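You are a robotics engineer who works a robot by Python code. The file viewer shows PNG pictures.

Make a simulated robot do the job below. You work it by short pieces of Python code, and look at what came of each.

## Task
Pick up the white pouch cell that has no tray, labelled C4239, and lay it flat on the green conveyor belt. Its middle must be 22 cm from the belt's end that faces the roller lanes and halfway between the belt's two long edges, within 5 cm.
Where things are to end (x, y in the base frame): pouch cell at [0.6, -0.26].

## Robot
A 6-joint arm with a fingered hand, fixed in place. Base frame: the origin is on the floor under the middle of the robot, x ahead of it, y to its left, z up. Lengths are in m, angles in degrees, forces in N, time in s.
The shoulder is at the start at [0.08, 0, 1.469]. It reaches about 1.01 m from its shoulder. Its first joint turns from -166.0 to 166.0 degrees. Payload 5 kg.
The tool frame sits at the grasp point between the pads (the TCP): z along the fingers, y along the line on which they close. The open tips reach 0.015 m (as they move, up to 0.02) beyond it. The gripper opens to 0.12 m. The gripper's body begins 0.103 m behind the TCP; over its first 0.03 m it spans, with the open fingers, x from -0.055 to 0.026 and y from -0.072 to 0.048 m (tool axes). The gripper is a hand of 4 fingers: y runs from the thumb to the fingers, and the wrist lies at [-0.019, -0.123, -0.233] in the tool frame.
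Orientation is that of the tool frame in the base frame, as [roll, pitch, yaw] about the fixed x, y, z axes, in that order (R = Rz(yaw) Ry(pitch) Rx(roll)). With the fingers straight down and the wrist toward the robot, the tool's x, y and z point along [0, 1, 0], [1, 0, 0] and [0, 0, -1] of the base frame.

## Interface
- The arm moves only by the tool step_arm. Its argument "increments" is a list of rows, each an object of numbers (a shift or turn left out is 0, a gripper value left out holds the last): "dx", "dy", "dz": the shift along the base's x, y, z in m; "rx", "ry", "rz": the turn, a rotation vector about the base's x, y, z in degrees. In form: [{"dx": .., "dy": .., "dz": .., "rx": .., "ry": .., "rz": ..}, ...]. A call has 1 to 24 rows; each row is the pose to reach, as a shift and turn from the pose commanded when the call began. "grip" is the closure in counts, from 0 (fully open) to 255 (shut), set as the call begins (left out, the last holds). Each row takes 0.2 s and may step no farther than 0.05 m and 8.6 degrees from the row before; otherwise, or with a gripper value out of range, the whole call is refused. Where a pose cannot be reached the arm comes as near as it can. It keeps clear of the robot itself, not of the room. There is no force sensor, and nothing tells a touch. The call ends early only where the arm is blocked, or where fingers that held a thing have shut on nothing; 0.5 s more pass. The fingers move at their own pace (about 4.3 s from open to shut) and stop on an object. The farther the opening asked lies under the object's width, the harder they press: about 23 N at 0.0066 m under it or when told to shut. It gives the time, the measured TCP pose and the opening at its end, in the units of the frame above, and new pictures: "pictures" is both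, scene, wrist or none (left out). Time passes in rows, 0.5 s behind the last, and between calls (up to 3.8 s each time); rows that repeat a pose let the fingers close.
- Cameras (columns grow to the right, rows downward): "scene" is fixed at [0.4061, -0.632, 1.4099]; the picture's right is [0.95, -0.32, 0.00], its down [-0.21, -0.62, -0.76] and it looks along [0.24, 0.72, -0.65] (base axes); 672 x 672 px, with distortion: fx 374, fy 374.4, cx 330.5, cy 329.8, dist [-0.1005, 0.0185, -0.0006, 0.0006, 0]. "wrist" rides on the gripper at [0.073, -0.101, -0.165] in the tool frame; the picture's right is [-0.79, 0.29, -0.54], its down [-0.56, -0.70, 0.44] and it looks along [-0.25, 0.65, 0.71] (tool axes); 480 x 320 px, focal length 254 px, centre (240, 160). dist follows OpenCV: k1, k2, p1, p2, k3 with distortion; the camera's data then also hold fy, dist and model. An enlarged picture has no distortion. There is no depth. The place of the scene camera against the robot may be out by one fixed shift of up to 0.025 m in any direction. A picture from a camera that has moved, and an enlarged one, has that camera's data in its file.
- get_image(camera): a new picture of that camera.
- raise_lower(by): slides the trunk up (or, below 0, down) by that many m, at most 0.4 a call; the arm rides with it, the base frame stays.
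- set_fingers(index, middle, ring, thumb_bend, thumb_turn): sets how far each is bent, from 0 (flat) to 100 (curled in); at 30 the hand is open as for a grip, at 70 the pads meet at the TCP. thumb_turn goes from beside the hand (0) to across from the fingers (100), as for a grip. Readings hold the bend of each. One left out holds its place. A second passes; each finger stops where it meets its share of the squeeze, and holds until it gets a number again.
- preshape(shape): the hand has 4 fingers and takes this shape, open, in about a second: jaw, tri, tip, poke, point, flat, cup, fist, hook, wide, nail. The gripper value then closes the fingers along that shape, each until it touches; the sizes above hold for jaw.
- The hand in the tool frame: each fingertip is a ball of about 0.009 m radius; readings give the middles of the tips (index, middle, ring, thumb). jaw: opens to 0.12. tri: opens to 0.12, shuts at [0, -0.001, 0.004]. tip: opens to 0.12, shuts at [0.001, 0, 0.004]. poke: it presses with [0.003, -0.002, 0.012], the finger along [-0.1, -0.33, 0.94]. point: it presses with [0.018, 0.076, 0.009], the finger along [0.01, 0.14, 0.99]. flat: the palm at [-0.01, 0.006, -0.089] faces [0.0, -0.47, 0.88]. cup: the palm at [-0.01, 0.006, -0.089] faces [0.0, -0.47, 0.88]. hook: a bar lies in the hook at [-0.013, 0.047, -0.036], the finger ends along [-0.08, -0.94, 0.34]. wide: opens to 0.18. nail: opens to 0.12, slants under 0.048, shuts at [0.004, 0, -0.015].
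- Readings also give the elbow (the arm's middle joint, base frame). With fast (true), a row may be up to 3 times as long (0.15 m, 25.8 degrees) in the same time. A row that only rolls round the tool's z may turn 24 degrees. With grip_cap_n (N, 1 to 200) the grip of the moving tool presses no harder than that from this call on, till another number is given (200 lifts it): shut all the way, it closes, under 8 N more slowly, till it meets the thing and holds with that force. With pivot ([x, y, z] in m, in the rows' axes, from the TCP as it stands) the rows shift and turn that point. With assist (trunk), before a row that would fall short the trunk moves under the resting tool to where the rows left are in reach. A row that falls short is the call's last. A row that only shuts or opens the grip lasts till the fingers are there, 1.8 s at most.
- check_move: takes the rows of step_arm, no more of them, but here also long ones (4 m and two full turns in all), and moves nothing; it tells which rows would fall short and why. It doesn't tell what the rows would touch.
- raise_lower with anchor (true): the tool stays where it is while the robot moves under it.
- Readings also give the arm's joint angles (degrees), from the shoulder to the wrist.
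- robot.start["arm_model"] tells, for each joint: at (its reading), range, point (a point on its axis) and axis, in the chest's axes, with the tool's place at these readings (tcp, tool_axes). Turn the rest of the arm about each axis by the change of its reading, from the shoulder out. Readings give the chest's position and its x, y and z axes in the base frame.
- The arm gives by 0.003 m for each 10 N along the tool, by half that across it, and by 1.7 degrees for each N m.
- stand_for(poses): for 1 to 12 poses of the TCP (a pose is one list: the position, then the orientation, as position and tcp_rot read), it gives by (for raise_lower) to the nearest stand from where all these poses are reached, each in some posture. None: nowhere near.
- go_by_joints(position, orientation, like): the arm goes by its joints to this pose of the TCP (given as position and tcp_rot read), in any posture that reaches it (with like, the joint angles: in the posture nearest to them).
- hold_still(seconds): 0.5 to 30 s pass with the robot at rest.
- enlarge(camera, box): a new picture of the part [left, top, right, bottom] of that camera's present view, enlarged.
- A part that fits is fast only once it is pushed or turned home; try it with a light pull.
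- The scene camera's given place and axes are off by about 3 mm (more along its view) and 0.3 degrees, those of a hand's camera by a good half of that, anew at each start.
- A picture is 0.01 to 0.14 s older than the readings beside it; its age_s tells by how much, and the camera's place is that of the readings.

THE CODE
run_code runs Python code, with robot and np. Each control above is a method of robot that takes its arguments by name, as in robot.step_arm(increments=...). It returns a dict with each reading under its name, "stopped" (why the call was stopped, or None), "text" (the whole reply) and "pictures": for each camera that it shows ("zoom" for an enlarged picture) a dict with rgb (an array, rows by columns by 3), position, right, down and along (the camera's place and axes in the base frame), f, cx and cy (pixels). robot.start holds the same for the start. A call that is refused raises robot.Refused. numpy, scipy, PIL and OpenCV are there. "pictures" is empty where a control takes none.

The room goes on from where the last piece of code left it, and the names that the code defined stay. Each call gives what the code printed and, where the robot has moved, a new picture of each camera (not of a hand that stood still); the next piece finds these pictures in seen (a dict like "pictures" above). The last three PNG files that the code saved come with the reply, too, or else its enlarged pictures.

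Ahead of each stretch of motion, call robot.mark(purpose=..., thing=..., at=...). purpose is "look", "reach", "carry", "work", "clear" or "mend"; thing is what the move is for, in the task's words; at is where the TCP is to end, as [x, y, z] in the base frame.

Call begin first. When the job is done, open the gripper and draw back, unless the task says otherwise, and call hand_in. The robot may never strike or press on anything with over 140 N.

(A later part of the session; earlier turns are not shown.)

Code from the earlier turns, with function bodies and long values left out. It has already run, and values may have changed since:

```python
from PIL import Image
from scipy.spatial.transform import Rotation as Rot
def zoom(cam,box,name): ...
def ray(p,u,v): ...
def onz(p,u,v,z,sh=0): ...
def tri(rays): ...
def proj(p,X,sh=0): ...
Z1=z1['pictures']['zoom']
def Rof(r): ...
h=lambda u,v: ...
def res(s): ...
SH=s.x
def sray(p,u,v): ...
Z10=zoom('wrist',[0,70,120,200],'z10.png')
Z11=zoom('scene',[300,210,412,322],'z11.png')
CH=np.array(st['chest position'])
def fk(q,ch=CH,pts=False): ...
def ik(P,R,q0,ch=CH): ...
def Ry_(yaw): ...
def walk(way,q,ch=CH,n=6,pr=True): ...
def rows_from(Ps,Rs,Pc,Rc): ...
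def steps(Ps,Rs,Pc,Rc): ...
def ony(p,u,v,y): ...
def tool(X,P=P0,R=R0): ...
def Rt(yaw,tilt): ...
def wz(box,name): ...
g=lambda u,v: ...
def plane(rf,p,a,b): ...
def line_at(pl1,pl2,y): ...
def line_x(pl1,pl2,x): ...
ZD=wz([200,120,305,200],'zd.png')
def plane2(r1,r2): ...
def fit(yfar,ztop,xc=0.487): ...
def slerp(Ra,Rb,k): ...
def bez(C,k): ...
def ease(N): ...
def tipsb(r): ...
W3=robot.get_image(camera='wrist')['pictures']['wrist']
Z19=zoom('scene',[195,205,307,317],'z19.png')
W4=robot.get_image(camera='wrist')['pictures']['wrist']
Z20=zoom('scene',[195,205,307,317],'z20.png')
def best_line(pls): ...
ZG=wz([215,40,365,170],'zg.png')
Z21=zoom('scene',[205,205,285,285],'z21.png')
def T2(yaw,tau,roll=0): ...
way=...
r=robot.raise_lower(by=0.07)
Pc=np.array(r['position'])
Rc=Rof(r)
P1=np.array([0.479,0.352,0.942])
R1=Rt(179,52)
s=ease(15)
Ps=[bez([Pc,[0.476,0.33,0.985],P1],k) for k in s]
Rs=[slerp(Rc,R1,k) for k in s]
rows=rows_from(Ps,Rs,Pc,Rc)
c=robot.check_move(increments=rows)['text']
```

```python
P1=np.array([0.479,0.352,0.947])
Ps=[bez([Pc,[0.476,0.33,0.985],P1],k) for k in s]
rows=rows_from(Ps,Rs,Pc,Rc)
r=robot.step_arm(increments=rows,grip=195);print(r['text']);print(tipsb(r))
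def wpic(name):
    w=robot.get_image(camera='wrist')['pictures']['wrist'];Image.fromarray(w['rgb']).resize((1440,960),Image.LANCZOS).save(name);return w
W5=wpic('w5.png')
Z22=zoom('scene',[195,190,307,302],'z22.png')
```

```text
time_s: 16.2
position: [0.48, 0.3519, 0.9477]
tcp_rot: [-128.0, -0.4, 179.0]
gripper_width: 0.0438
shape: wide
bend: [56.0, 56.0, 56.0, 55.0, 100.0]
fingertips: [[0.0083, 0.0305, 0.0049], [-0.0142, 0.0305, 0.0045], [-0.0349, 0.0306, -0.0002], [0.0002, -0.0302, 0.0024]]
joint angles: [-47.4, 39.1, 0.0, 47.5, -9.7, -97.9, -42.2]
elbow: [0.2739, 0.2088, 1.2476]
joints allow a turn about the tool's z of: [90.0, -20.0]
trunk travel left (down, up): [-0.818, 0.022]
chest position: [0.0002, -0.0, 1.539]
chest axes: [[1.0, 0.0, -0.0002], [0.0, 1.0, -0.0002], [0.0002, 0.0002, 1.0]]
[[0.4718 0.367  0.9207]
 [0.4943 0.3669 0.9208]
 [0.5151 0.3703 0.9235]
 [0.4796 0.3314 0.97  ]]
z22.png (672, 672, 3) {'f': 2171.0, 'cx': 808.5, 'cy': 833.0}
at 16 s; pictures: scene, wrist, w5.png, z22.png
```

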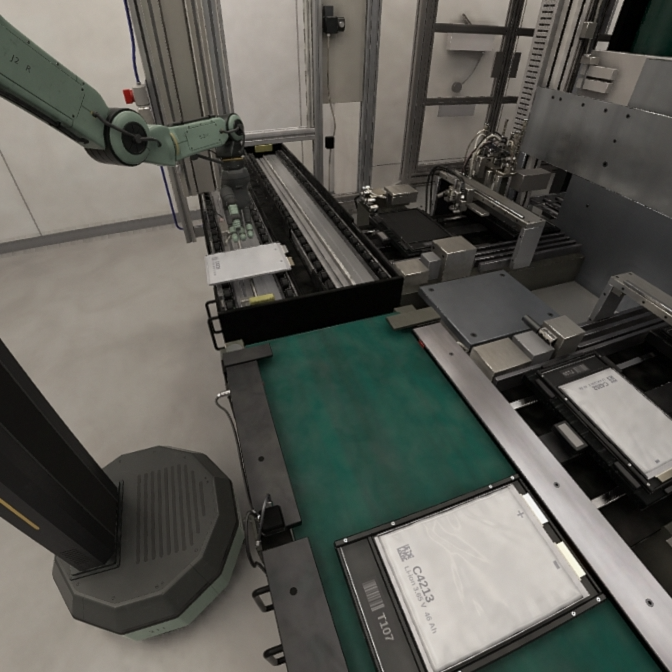

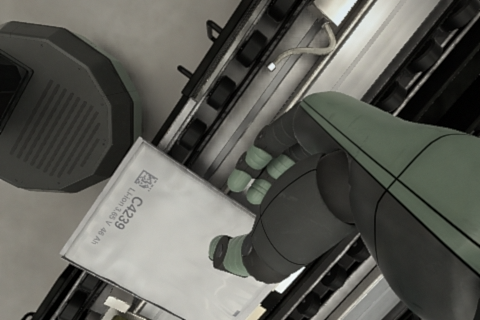

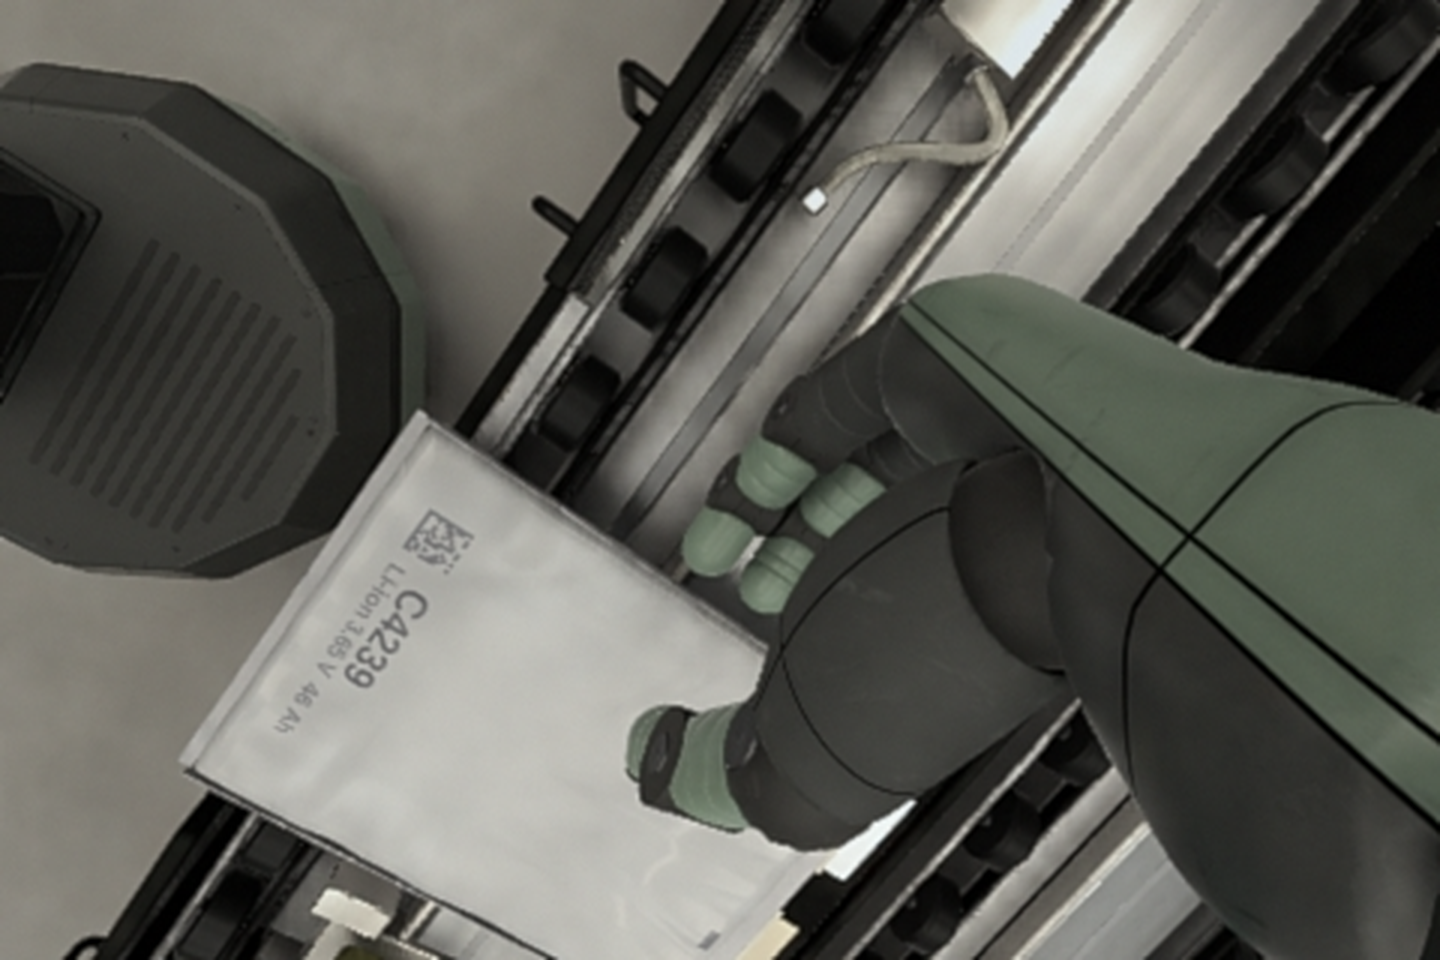

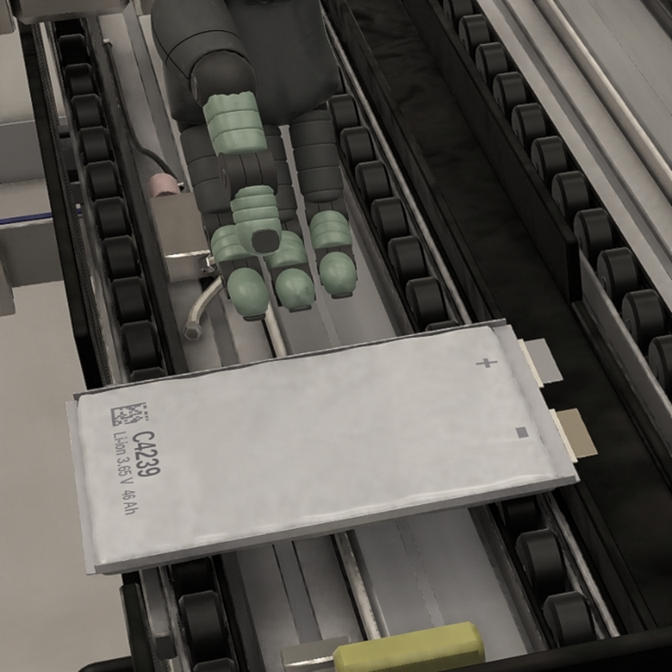

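```python
for x in tipsb(r): print(proj(Z22,x,SH),proj(W5,x)*3)
print('far',onz(W5,*g(432,416),0.8985),onz(W5,*g(768,645),0.901))
print('qr1',tri([ray(W5,*g(431,508)),ray(W4,*g(585,338))]),tri([ray(W5,*g(431,508)),sray(Z20,109,316)]))
print('minus',tri([ray(W5,*g(708,940)),ray(W4,*g(978,843))]))
print('seam near',tri([ray(W5,*g(179,761)),ray(W4,*g(259,681))]),'seam far',tri([ray(W5,*g(420,409)),ray(W4,*g(556,266))]))
print('hose end',tri([ray(W5,*g(814,200)),ray(ZG,*g(470,255))]))
for z in (0.84,0.85,0.86): print(z,'right edge',onz(W5,*g(1085,298),z),onz(W5,*g(1338,5),z),'stripe',onz(W5,*g(1000,263),z),onz(W5,*g(1178,5),z))
ZH=wz([200,110,320,210],'zh.png')
Z23=zoom('scene',[215,200,265,250],'z23.png')
def onx(p,u,v,x):
    o,d=ray(p,u,v);return o+d*(x-o[0])/d[0]
for x in (0.456,0.459,0.462): print(x,'index DIP',onx(W5,*g(724,482),x),'PIP',onx(W5,*g(782,408),x))
```

```text
[246.3189 299.7753] [711.5652 540.4264]
[293.8021 292.6403] [771.0409 580.2695]
[335.2709 277.9962] [832.522  610.5691]
[255.9585 231.6398] [669.4941 741.7082]
far [0.3853 0.3457 0.8985] [0.516  0.3425 0.901 ]
qr1 (array([0.3999, 0.3219, 0.9016]), [np.float64(0.00011393677774351399), np.float64(0.00011393677774362353)]) (array([0.4005, 0.3218, 0.9013]), [np.float64(0.00048193576056180577), np.float64(0.00048193576056182686)])
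minus (array([0.5701, 0.2341, 0.9053]), [np.float64(0.00013775559377310475), np.float64(0.00013775559377308868)])
seam near (array([0.3783, 0.197 , 0.8959]), [np.float64(0.0004049157293041212), np.float64(0.0004049157293041305)]) seam far (array([0.3806, 0.345 , 0.8967]), [np.float64(0.0005152049847740643), np.float64(0.0005152049847740708)])
hose end (array([0.4448, 0.4708, 0.8609]), [np.float64(0.00044234237060821244), np.float64(0.00044234237060835165)])
0.84 right edge [0.5571 0.5117 0.84  ] [0.5618 0.6447 0.84  ] stripe [0.5201 0.5007 0.84  ] [0.5129 0.6061 0.84  ]
0.85 right edge [0.552  0.5086 0.85  ] [0.5565 0.637  0.85  ] stripe [0.5163 0.4979 0.85  ] [0.5093 0.5997 0.85  ]
0.86 right edge [0.5469 0.5054 0.86  ] [0.5513 0.6292 0.86  ] stripe [0.5125 0.4951 0.86  ] [0.5058 0.5933 0.86  ]
zh.png (320, 480, 3) {'f': 812.9, 'cx': 176.0, 'cy': 160.0}
z23.png (672, 672, 3) {'f': 4815.6, 'cx': 1521.7, 'cy': 1705.6}
0.456 index DIP [0.456  0.3887 0.9514] PIP [0.456  0.4118 0.9531]
0.459 index DIP [0.459  0.3867 0.94  ] PIP [0.459  0.4113 0.9417]
0.462 index DIP [0.462  0.3848 0.9285] PIP [0.462  0.4109 0.9303]
at 16 s; pictures: zh.png, z23.png
```

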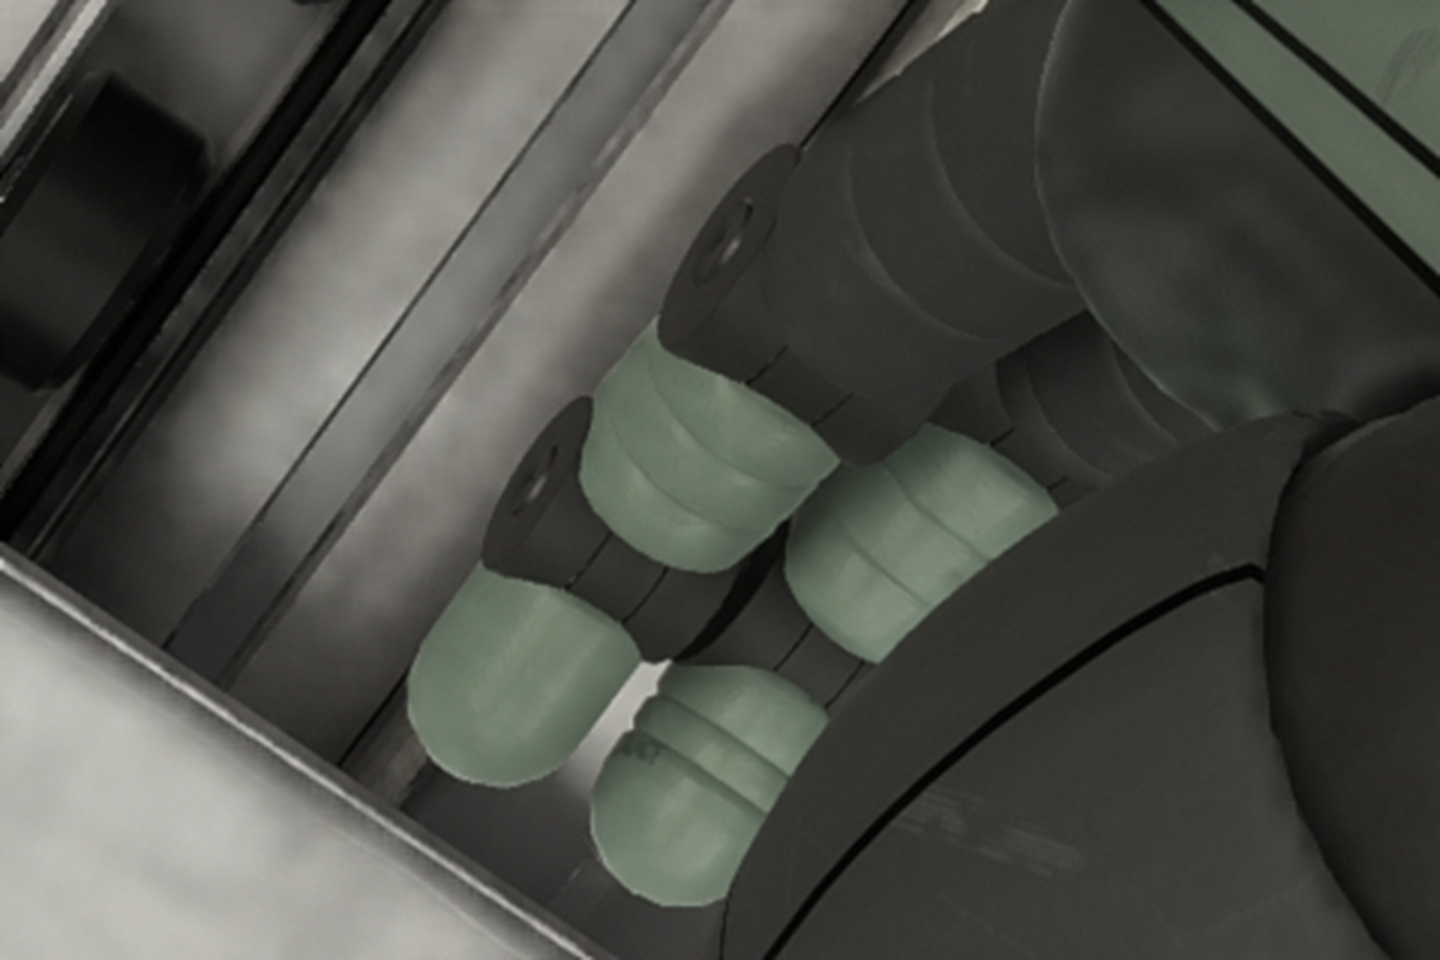

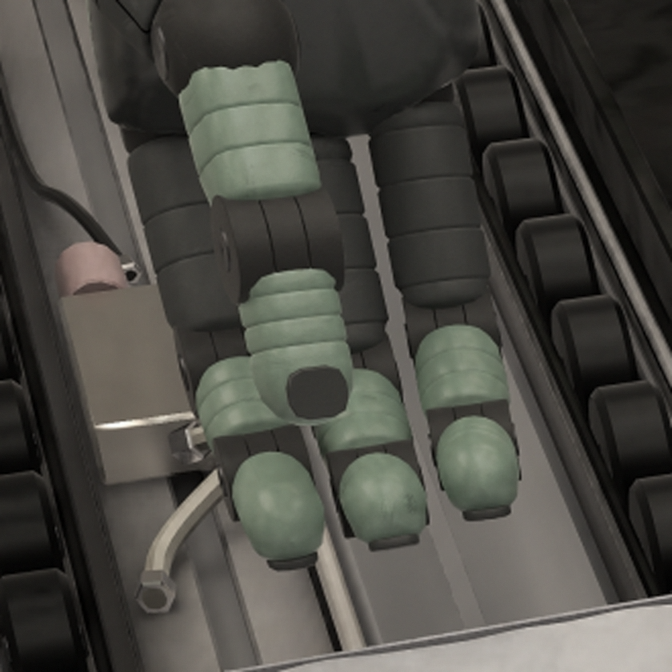

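```python
print('DIP',tri([sray(Z23,226,482),ray(ZH,*g(535,480))]),'PIP',tri([sray(Z23,185,368),ray(ZH,*g(727,240))]),'tip',tri([sray(Z23,281,517),ray(ZH,*g(497,695))]))
T=np.array(r['fingertips']);tm=(T[0]+T[1])/2;tm[0]=0
Pc=np.array(r['position']);Rc=Rof(r);t0=Pc+Rc@tm;print(t0)
path=[(0.3665,0.916,52),(0.365,0.904,52),(0.362,0.890,52),(0.356,0.880,52),(0.347,0.876,52),(0.336,0.8755,52),(0.327,0.876,52),(0.322,0.879,52),(0.321,0.885,52),(0.3208,0.894,52.5),(0.320,0.906,53.3),(0.318,0.919,54.1),(0.3158,0.929,54.7),(0.3145,0.934,55)]
Rs=[Rt(179,t) for y,z,t in path];Ps=[np.array([0.479,y,z])-R@tm for (y,z,t),R in zip(path,Rs)]
rows=rows_from(Ps,Rs,Pc,Rc)
print(robot.check_move(increments=rows[:7])['text']);print(robot.check_move(increments=rows)['text']);print(Ps[6],Ps[-1])
```

```text
DIP (array([0.4634, 0.3841, 0.9231]), [np.float64(0.000752657721573207), np.float64(0.0007526577215733104)]) PIP (array([0.4605, 0.4119, 0.9374]), [np.float64(0.0007882214108725438), np.float64(0.0007882214108725968)]) tip (array([0.4728, 0.3655, 0.9224]), [np.float64(0.0005419767483838945), np.float64(0.0005419767483841001)])
[0.4801 0.367  0.9208]
every row is in reach
fingertips at the last pose, as now bent (base frame): [[0.47, 0.326, 0.877], [0.492, 0.326, 0.877], [0.513, 0.329, 0.879], [0.477, 0.289, 0.925]]
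every row is in reach
fingertips at the last pose, as now bent (base frame): [[0.47, 0.314, 0.935], [0.492, 0.314, 0.935], [0.513, 0.317, 0.937], [0.477, 0.28, 0.985]]
[0.4787 0.3119 0.9029] [0.4788 0.3009 0.9617]
at 16 s; pictures: scene, wrist
```

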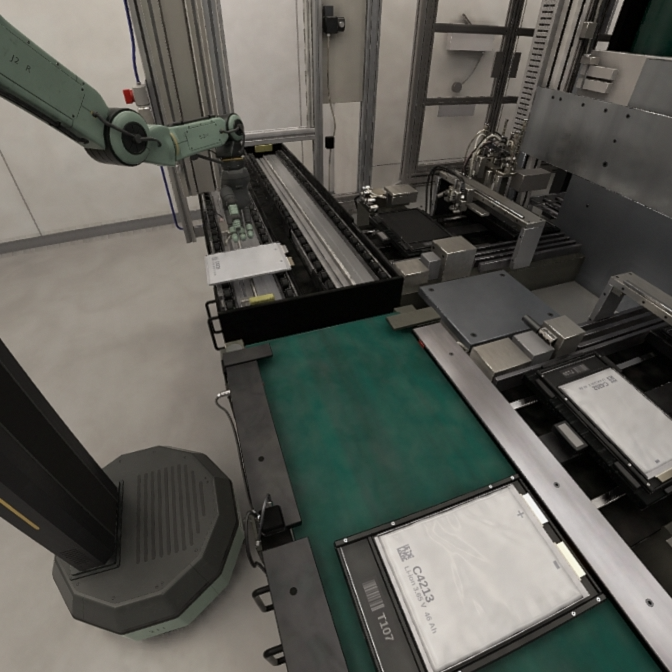

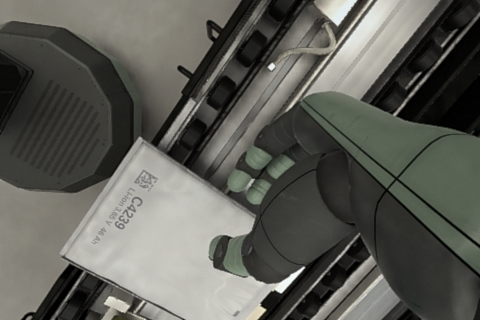

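```python
path=[(0.3665,0.916,52),(0.365,0.904,52),(0.362,0.890,52),(0.356,0.880,52),(0.347,0.8755,52),(0.336,0.875,52),(0.327,0.8755,52),(0.322,0.878,52),(0.321,0.884,52),(0.3208,0.893,52.5),(0.320,0.903,53.3),(0.319,0.911,53.8),(0.3187,0.914,54)]
Rs=[Rt(179,t) for y,z,t in path];Ps=[np.array([0.480,y,z])-R@tm for (y,z,t),R in zip(path,Rs)]
robot.mark(purpose='reach',thing='white pouch cell C4239',at=[float(x) for x in Ps[-1]])
r=robot.step_arm(increments=rows_from(Ps,Rs,Pc,Rc));print(r['text']);print(tipsb(r))
W6=wpic('w6.png')
Z24=zoom('scene',[195,195,307,307],'z24.png')
```

```text
time_s: 19.3
position: [0.4795, 0.3046, 0.9411]
tcp_rot: [-126.4, 0.2, 179.2]
gripper_width: 0.0424
shape: wide
bend: [55.0, 56.0, 56.0, 55.0, 100.0]
fingertips: [[0.0088, 0.031, 0.0052], [-0.0143, 0.031, 0.0044], [-0.0349, 0.0306, -0.0002], [0.0002, -0.0302, 0.0024]]
joint angles: [-44.9, 32.7, 0.0, 57.3, -11.9, -101.6, -45.5]
elbow: [0.2599, 0.1782, 1.2148]
joints allow a turn about the tool's z of: [100.0, -30.0]
trunk travel left (down, up): [-0.818, 0.022]
chest position: [0.0003, 0.0003, 1.539]
chest axes: [[1.0, 0.0, -0.0003], [0.0, 1.0, -0.0003], [0.0003, 0.0003, 1.0]]
[[0.471  0.3189 0.913 ]
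 [0.4941 0.3193 0.9136]
 [0.5147 0.3224 0.9167]
 [0.4789 0.2848 0.964 ]]
z24.png (672, 672, 3) {'f': 2172.7, 'cx': 808.6, 'cy': 803.7}
at 19 s; pictures: scene, wrist, w6.png, z24.png
```

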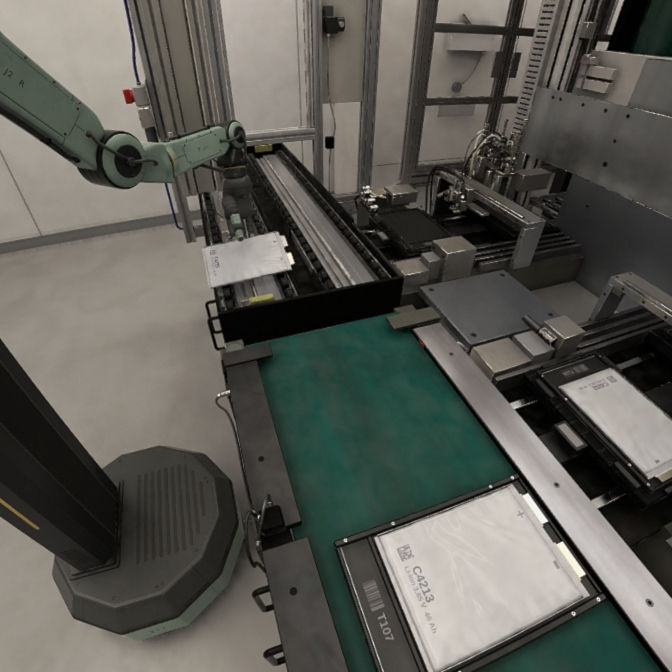

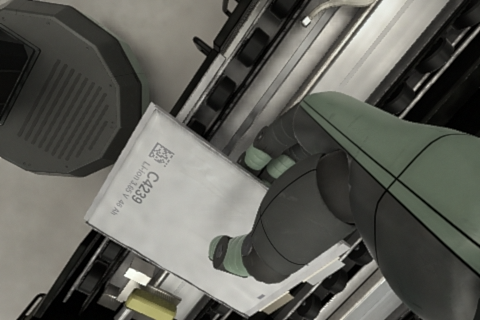

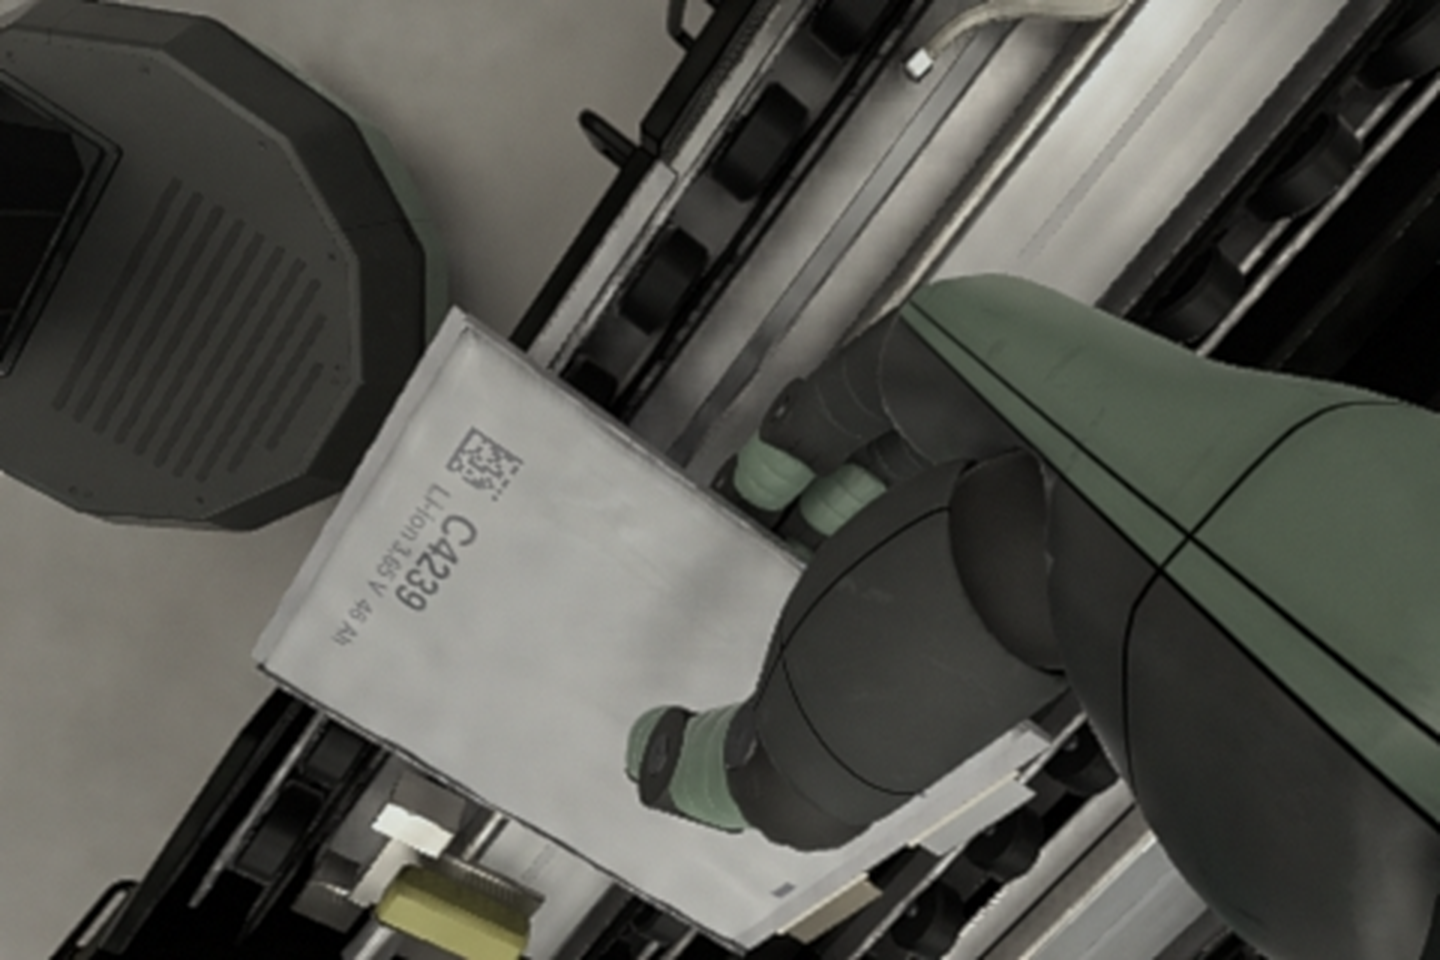

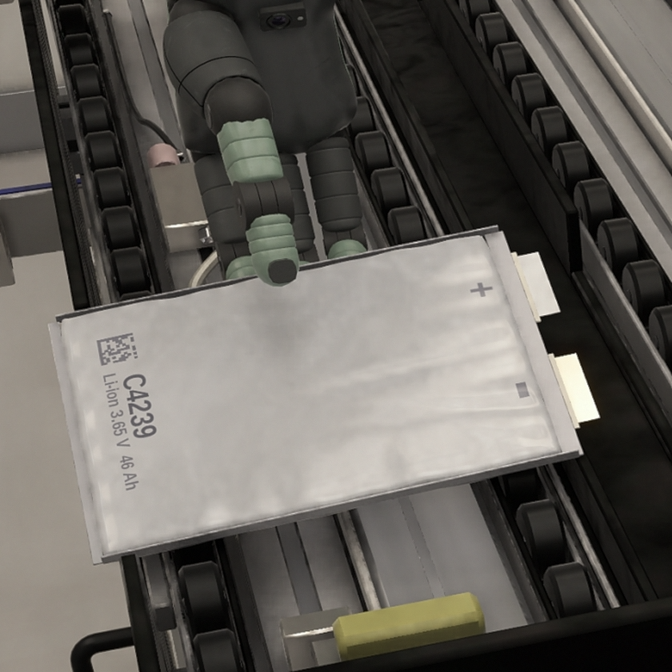

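```python
Pc=np.array(r['position']);Rc=Rof(r)
P1=np.array([0.4795,0.3055,0.957]);R1=Rt(179,57)
s=ease(5);Ps=[Pc+(P1-Pc)*k for k in s]+[P1]*2;Rs=[slerp(Rc,R1,k) for k in s]+[R1]*2
robot.mark(purpose='reach',thing='white pouch cell C4239',at=[float(x) for x in P1])
r=robot.step_arm(increments=rows_from(Ps,Rs,Pc,Rc),grip=255);print(r['text']);print(tipsb(r))
W7=wpic('w7.png')
Z25=zoom('scene',[195,195,307,307],'z25.png')
```

```text
time_s: 21.2
position: [0.4792, 0.3051, 0.9558]
tcp_rot: [-122.8, 0.3, 178.7]
gripper_width: 0.0343
shape: wide
bend: [53.0, 54.0, 55.0, 64.0, 100.0]
fingertips: [[0.0079, 0.0338, 0.0049], [-0.0141, 0.0327, 0.0043], [-0.0356, 0.0324, 0.001], [0.0009, -0.0179, 0.0026]]
joint angles: [-45.9, 34.7, 0.0, 54.9, -14.2, -104.2, -44.5]
elbow: [0.2645, 0.1914, 1.228]
joints allow a turn about the tool's z of: [100.0, -20.0]
trunk travel left (down, up): [-0.818, 0.022]
chest position: [0.0003, 0.0002, 1.539]
chest axes: [[1.0, 0.0, -0.0003], [0.0, 1.0, -0.0003], [0.0003, 0.0003, 1.0]]
[[0.4718 0.3195 0.9247]
 [0.4938 0.3189 0.9261]
 [0.5153 0.321  0.9282]
 [0.478  0.2932 0.9694]]
z25.png (672, 672, 3) {'f': 2172.7, 'cx': 808.6, 'cy': 803.7}
at 22 s; pictures: scene, wrist, w7.png, z25.png
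```

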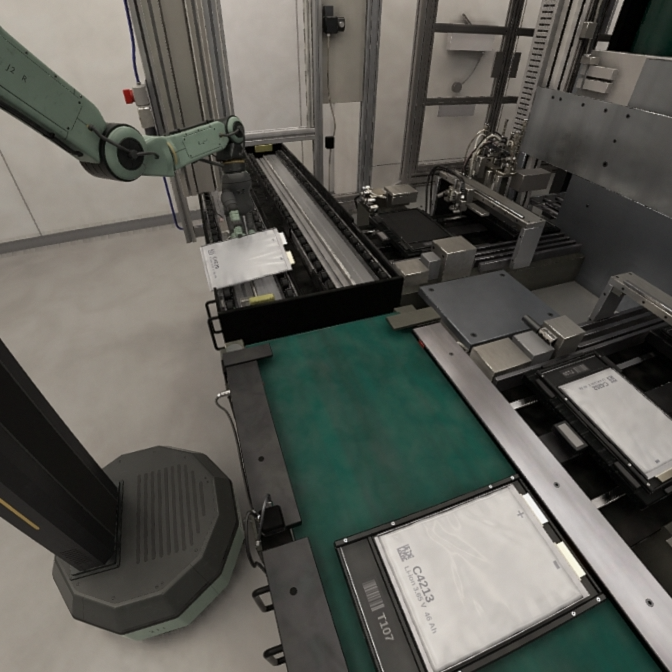

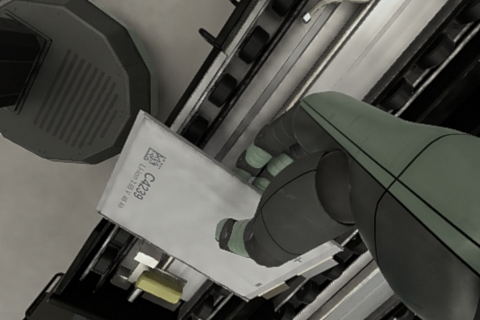

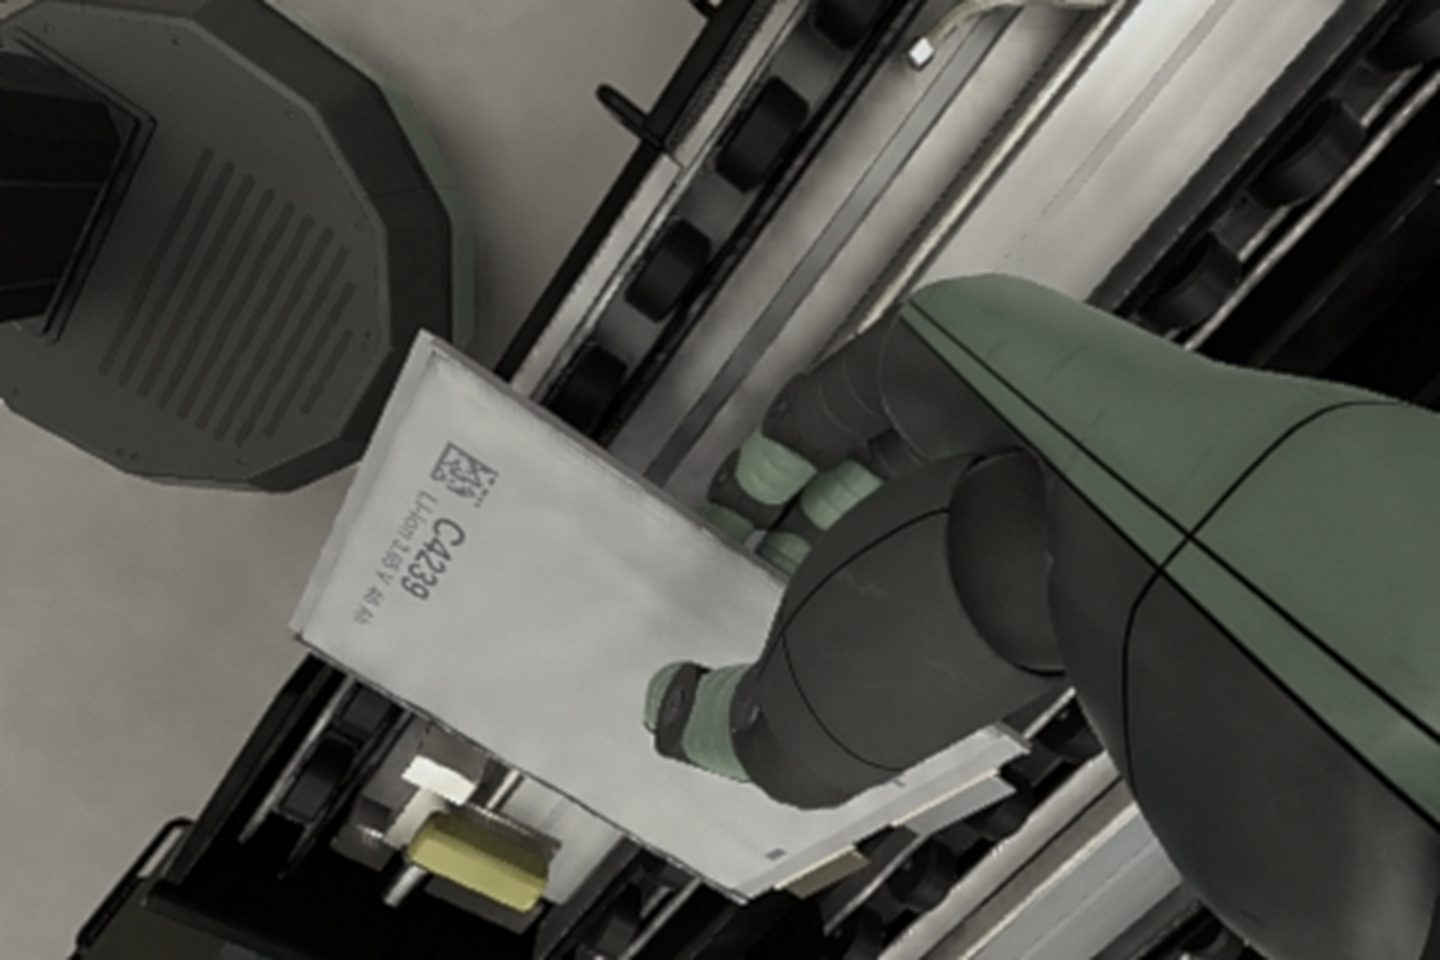

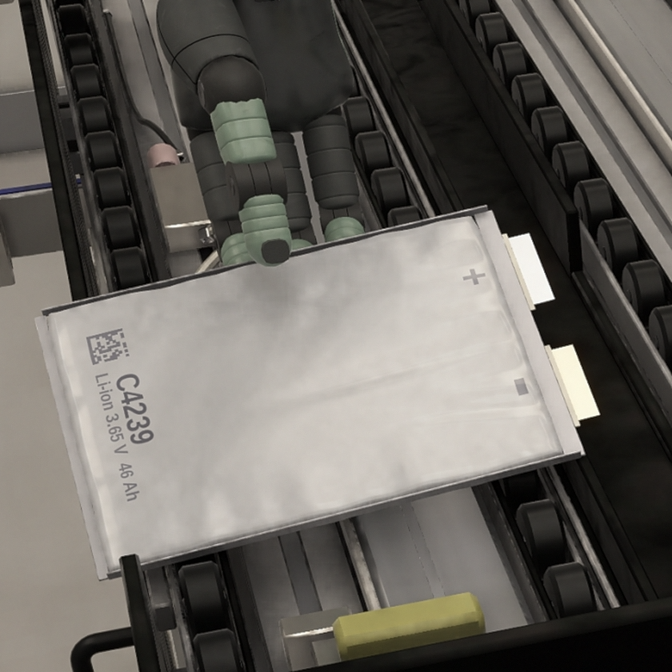

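```python
W8=wpic('w8.png');print(W8['position'],W7['position'])
ZI=wz([190,140,310,260],'zi.png')
Z26=zoom('scene',[212,210,267,265],'z26.png')
C7=[tri([sray(Z25,*a),ray(W7,*g(*b))]) for a,b in (((35,317),(421,329)),((494,211),(1030,748)),((585,454),(747,902)),((98,578),(290,626)))]
for c in C7: print(c)
C6=[tri([sray(Z24,*a),ray(W6,*g(*b))]) for a,b in (((49,324),(454,305)),((504,231),(1050,738)),((582,453),(748,950)),((93,563),(252,657)))]
for c in C6: print(c)
print(robot.check_move(increments=[{'dz':0.0}])['text'])
```

```text
[0.4068 0.3901 1.1315] [0.4067 0.3901 1.1315]
zi.png (320, 480, 3) {'f': 677.4, 'cx': 213.3, 'cy': 53.3}
z26.png (672, 672, 3) {'f': 4399.7, 'cx': 1423.2, 'cy': 1437.1}
(array([0.3744, 0.3255, 0.9337]), [np.float64(0.0006327802517413982), np.float64(0.0006327802517415552)])
(array([0.5848, 0.3257, 0.9509]), [np.float64(0.0014664865520049052), np.float64(0.001466486552004843)])
(array([0.5893, 0.1849, 0.9013]), [np.float64(0.0012863915855039097), np.float64(0.0012863915855038887)])
(array([0.3799, 0.1864, 0.8827]), [np.float64(0.0003899625304148159), np.float64(0.000389962530414831)])
(array([0.3793, 0.3362, 0.9239]), [np.float64(0.0003177023487807589), np.float64(0.0003177023487808578)])
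(array([0.5894, 0.3324, 0.9365]), [np.float64(0.0020683757358089323), np.float64(0.0020683757358086756)])
(array([0.5889, 0.1879, 0.9004]), [np.float64(0.0009836160322425564), np.float64(0.0009836160322425085)])
(array([0.3796, 0.1922, 0.8866]), [np.float64(8.029207903298076e-05), np.float64(8.029207903310428e-05)])
every row is in reach
fingertips at the last pose, as now bent (base frame): [[0.472, 0.316, 0.932], [0.493, 0.317, 0.932], [0.515, 0.319, 0.933], [0.478, 0.306, 0.956]]
at 24 s; pictures: scene, wrist, w8.png, zi.png, z26.png
```

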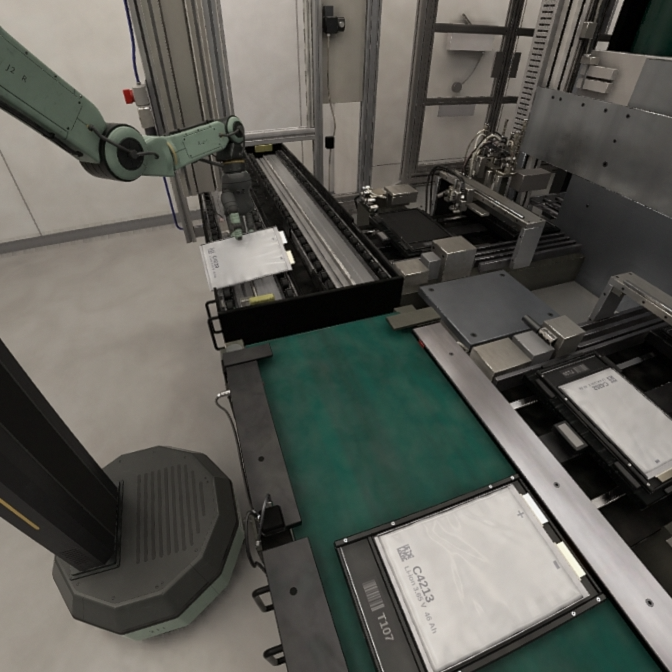

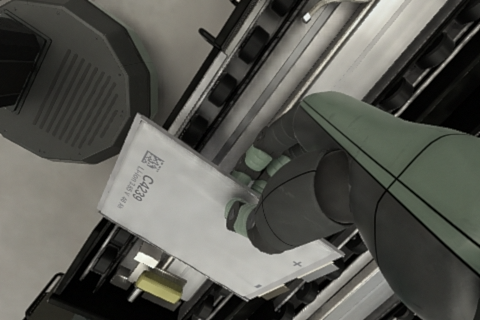

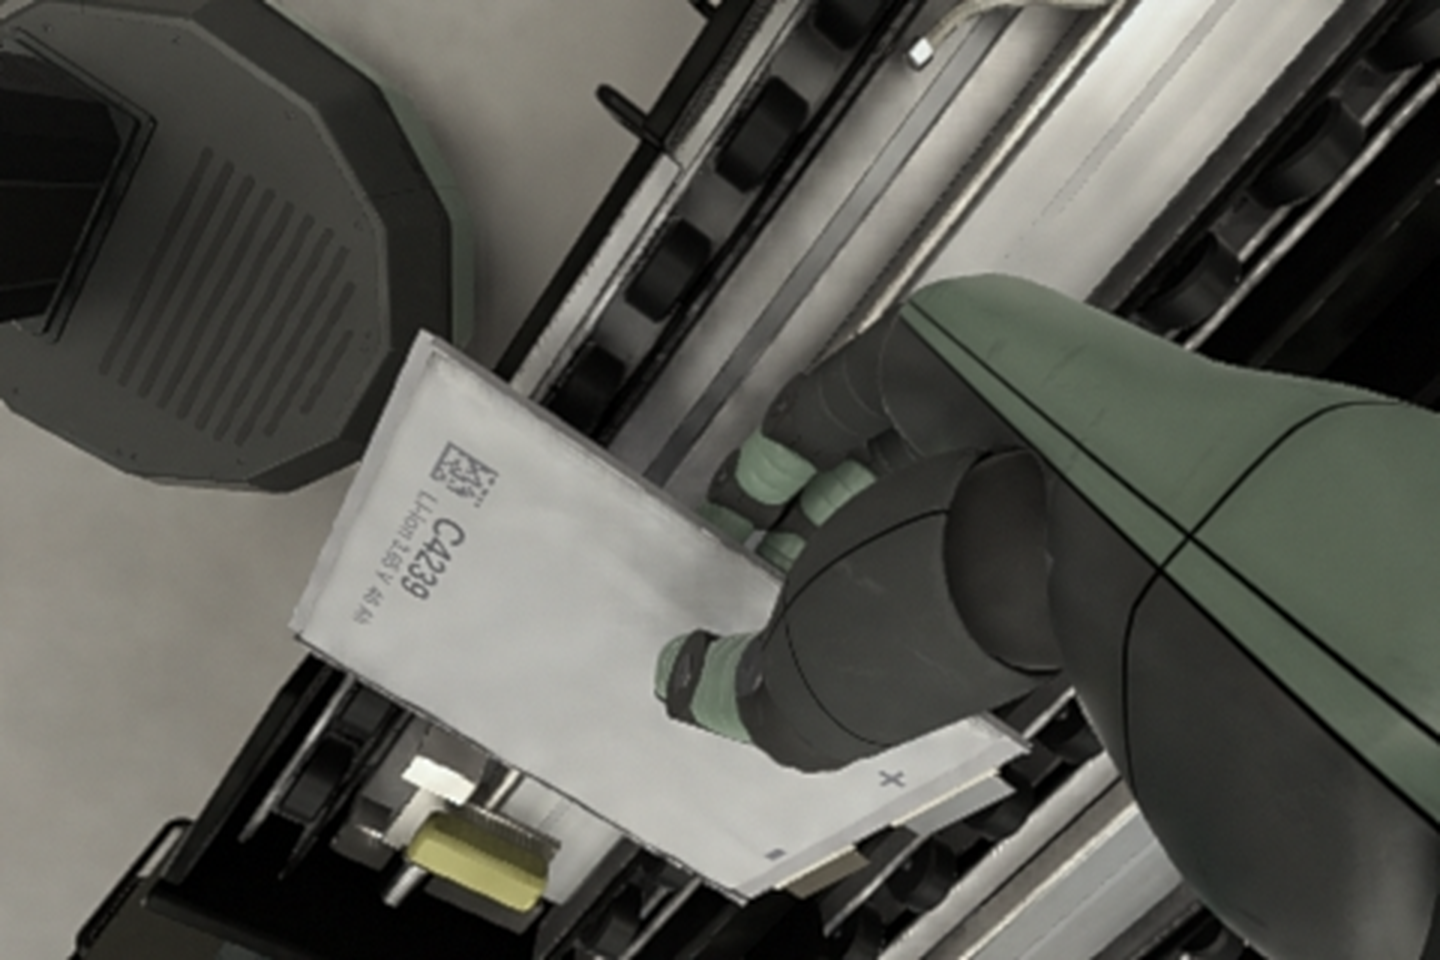

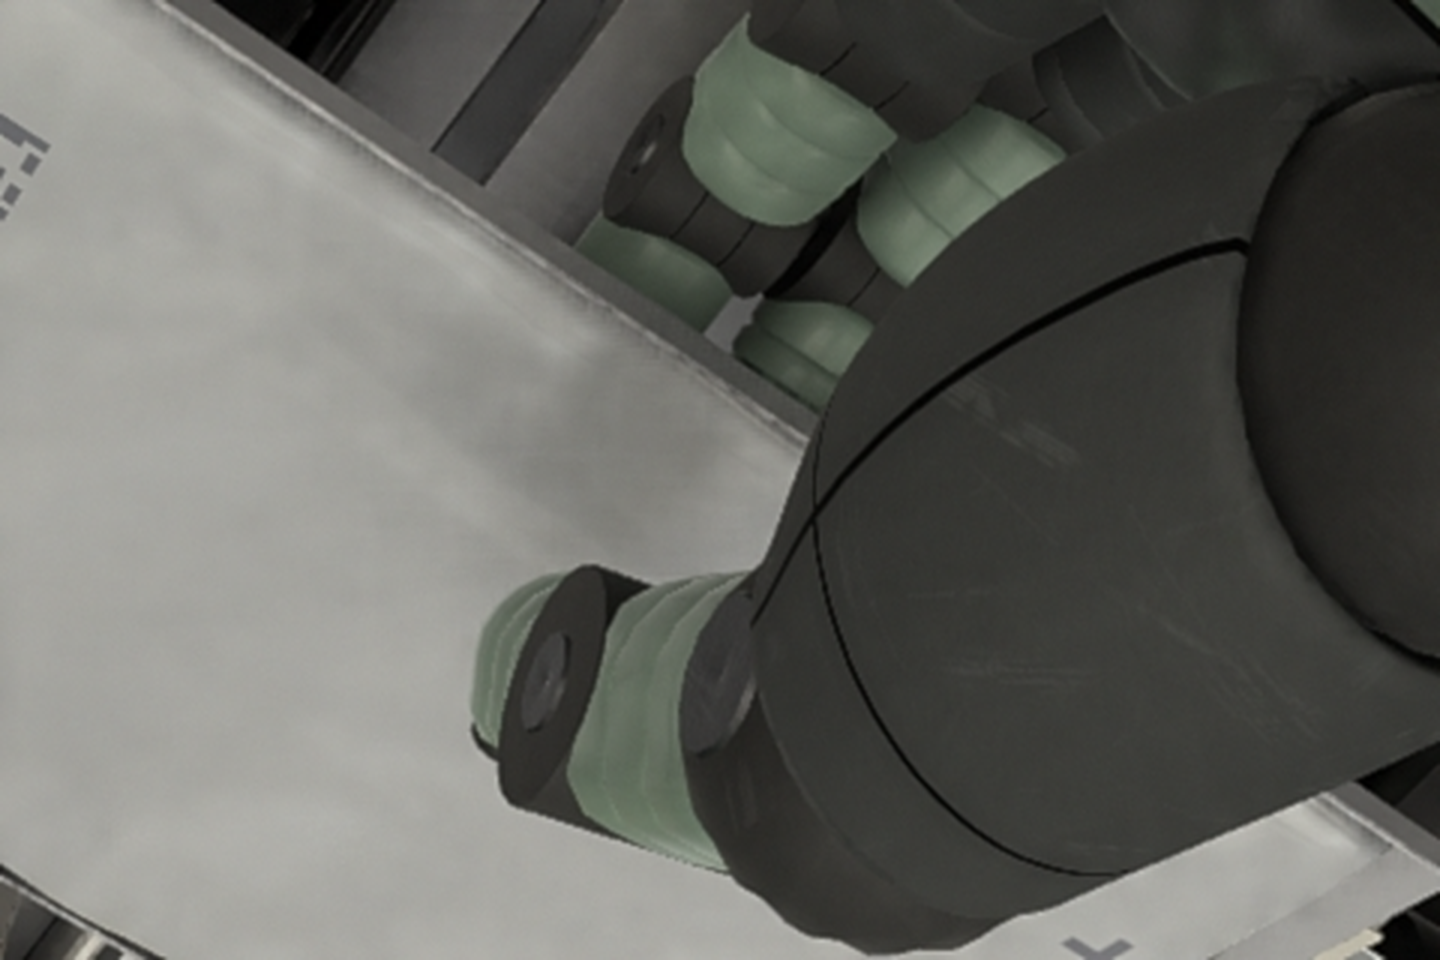

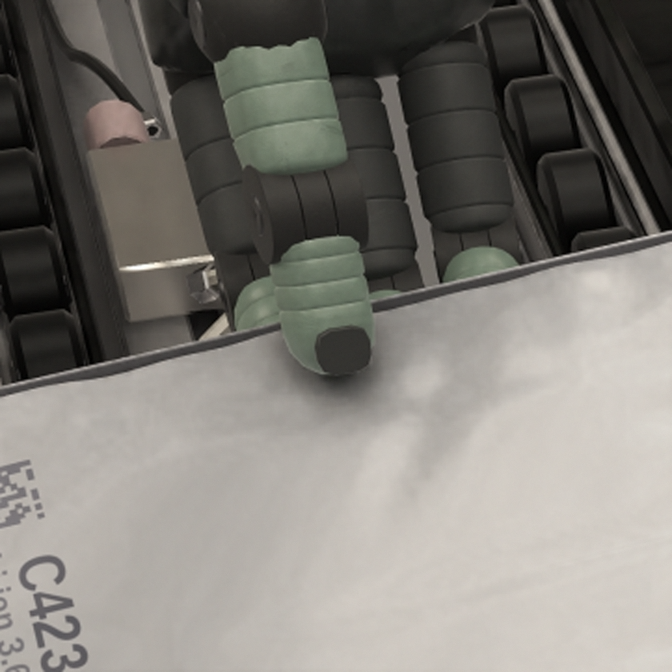

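```python
W9=wpic('w9.png')
Z27=zoom('scene',[195,195,307,307],'z27.png')
print(robot.check_move(increments=[{'dz':0.0}])['text'])
print(W9['position'])
```

```text
z27.png (672, 672, 3) {'f': 2172.7, 'cx': 808.6, 'cy': 803.7}
every row is in reach
fingertips at the last pose, as now bent (base frame): [[0.472, 0.316, 0.932], [0.493, 0.317, 0.932], [0.515, 0.319, 0.933], [0.478, 0.306, 0.956]]
[0.4067 0.3901 1.1315]
at 24 s; pictures: scene, wrist, w9.png, z27.png
```

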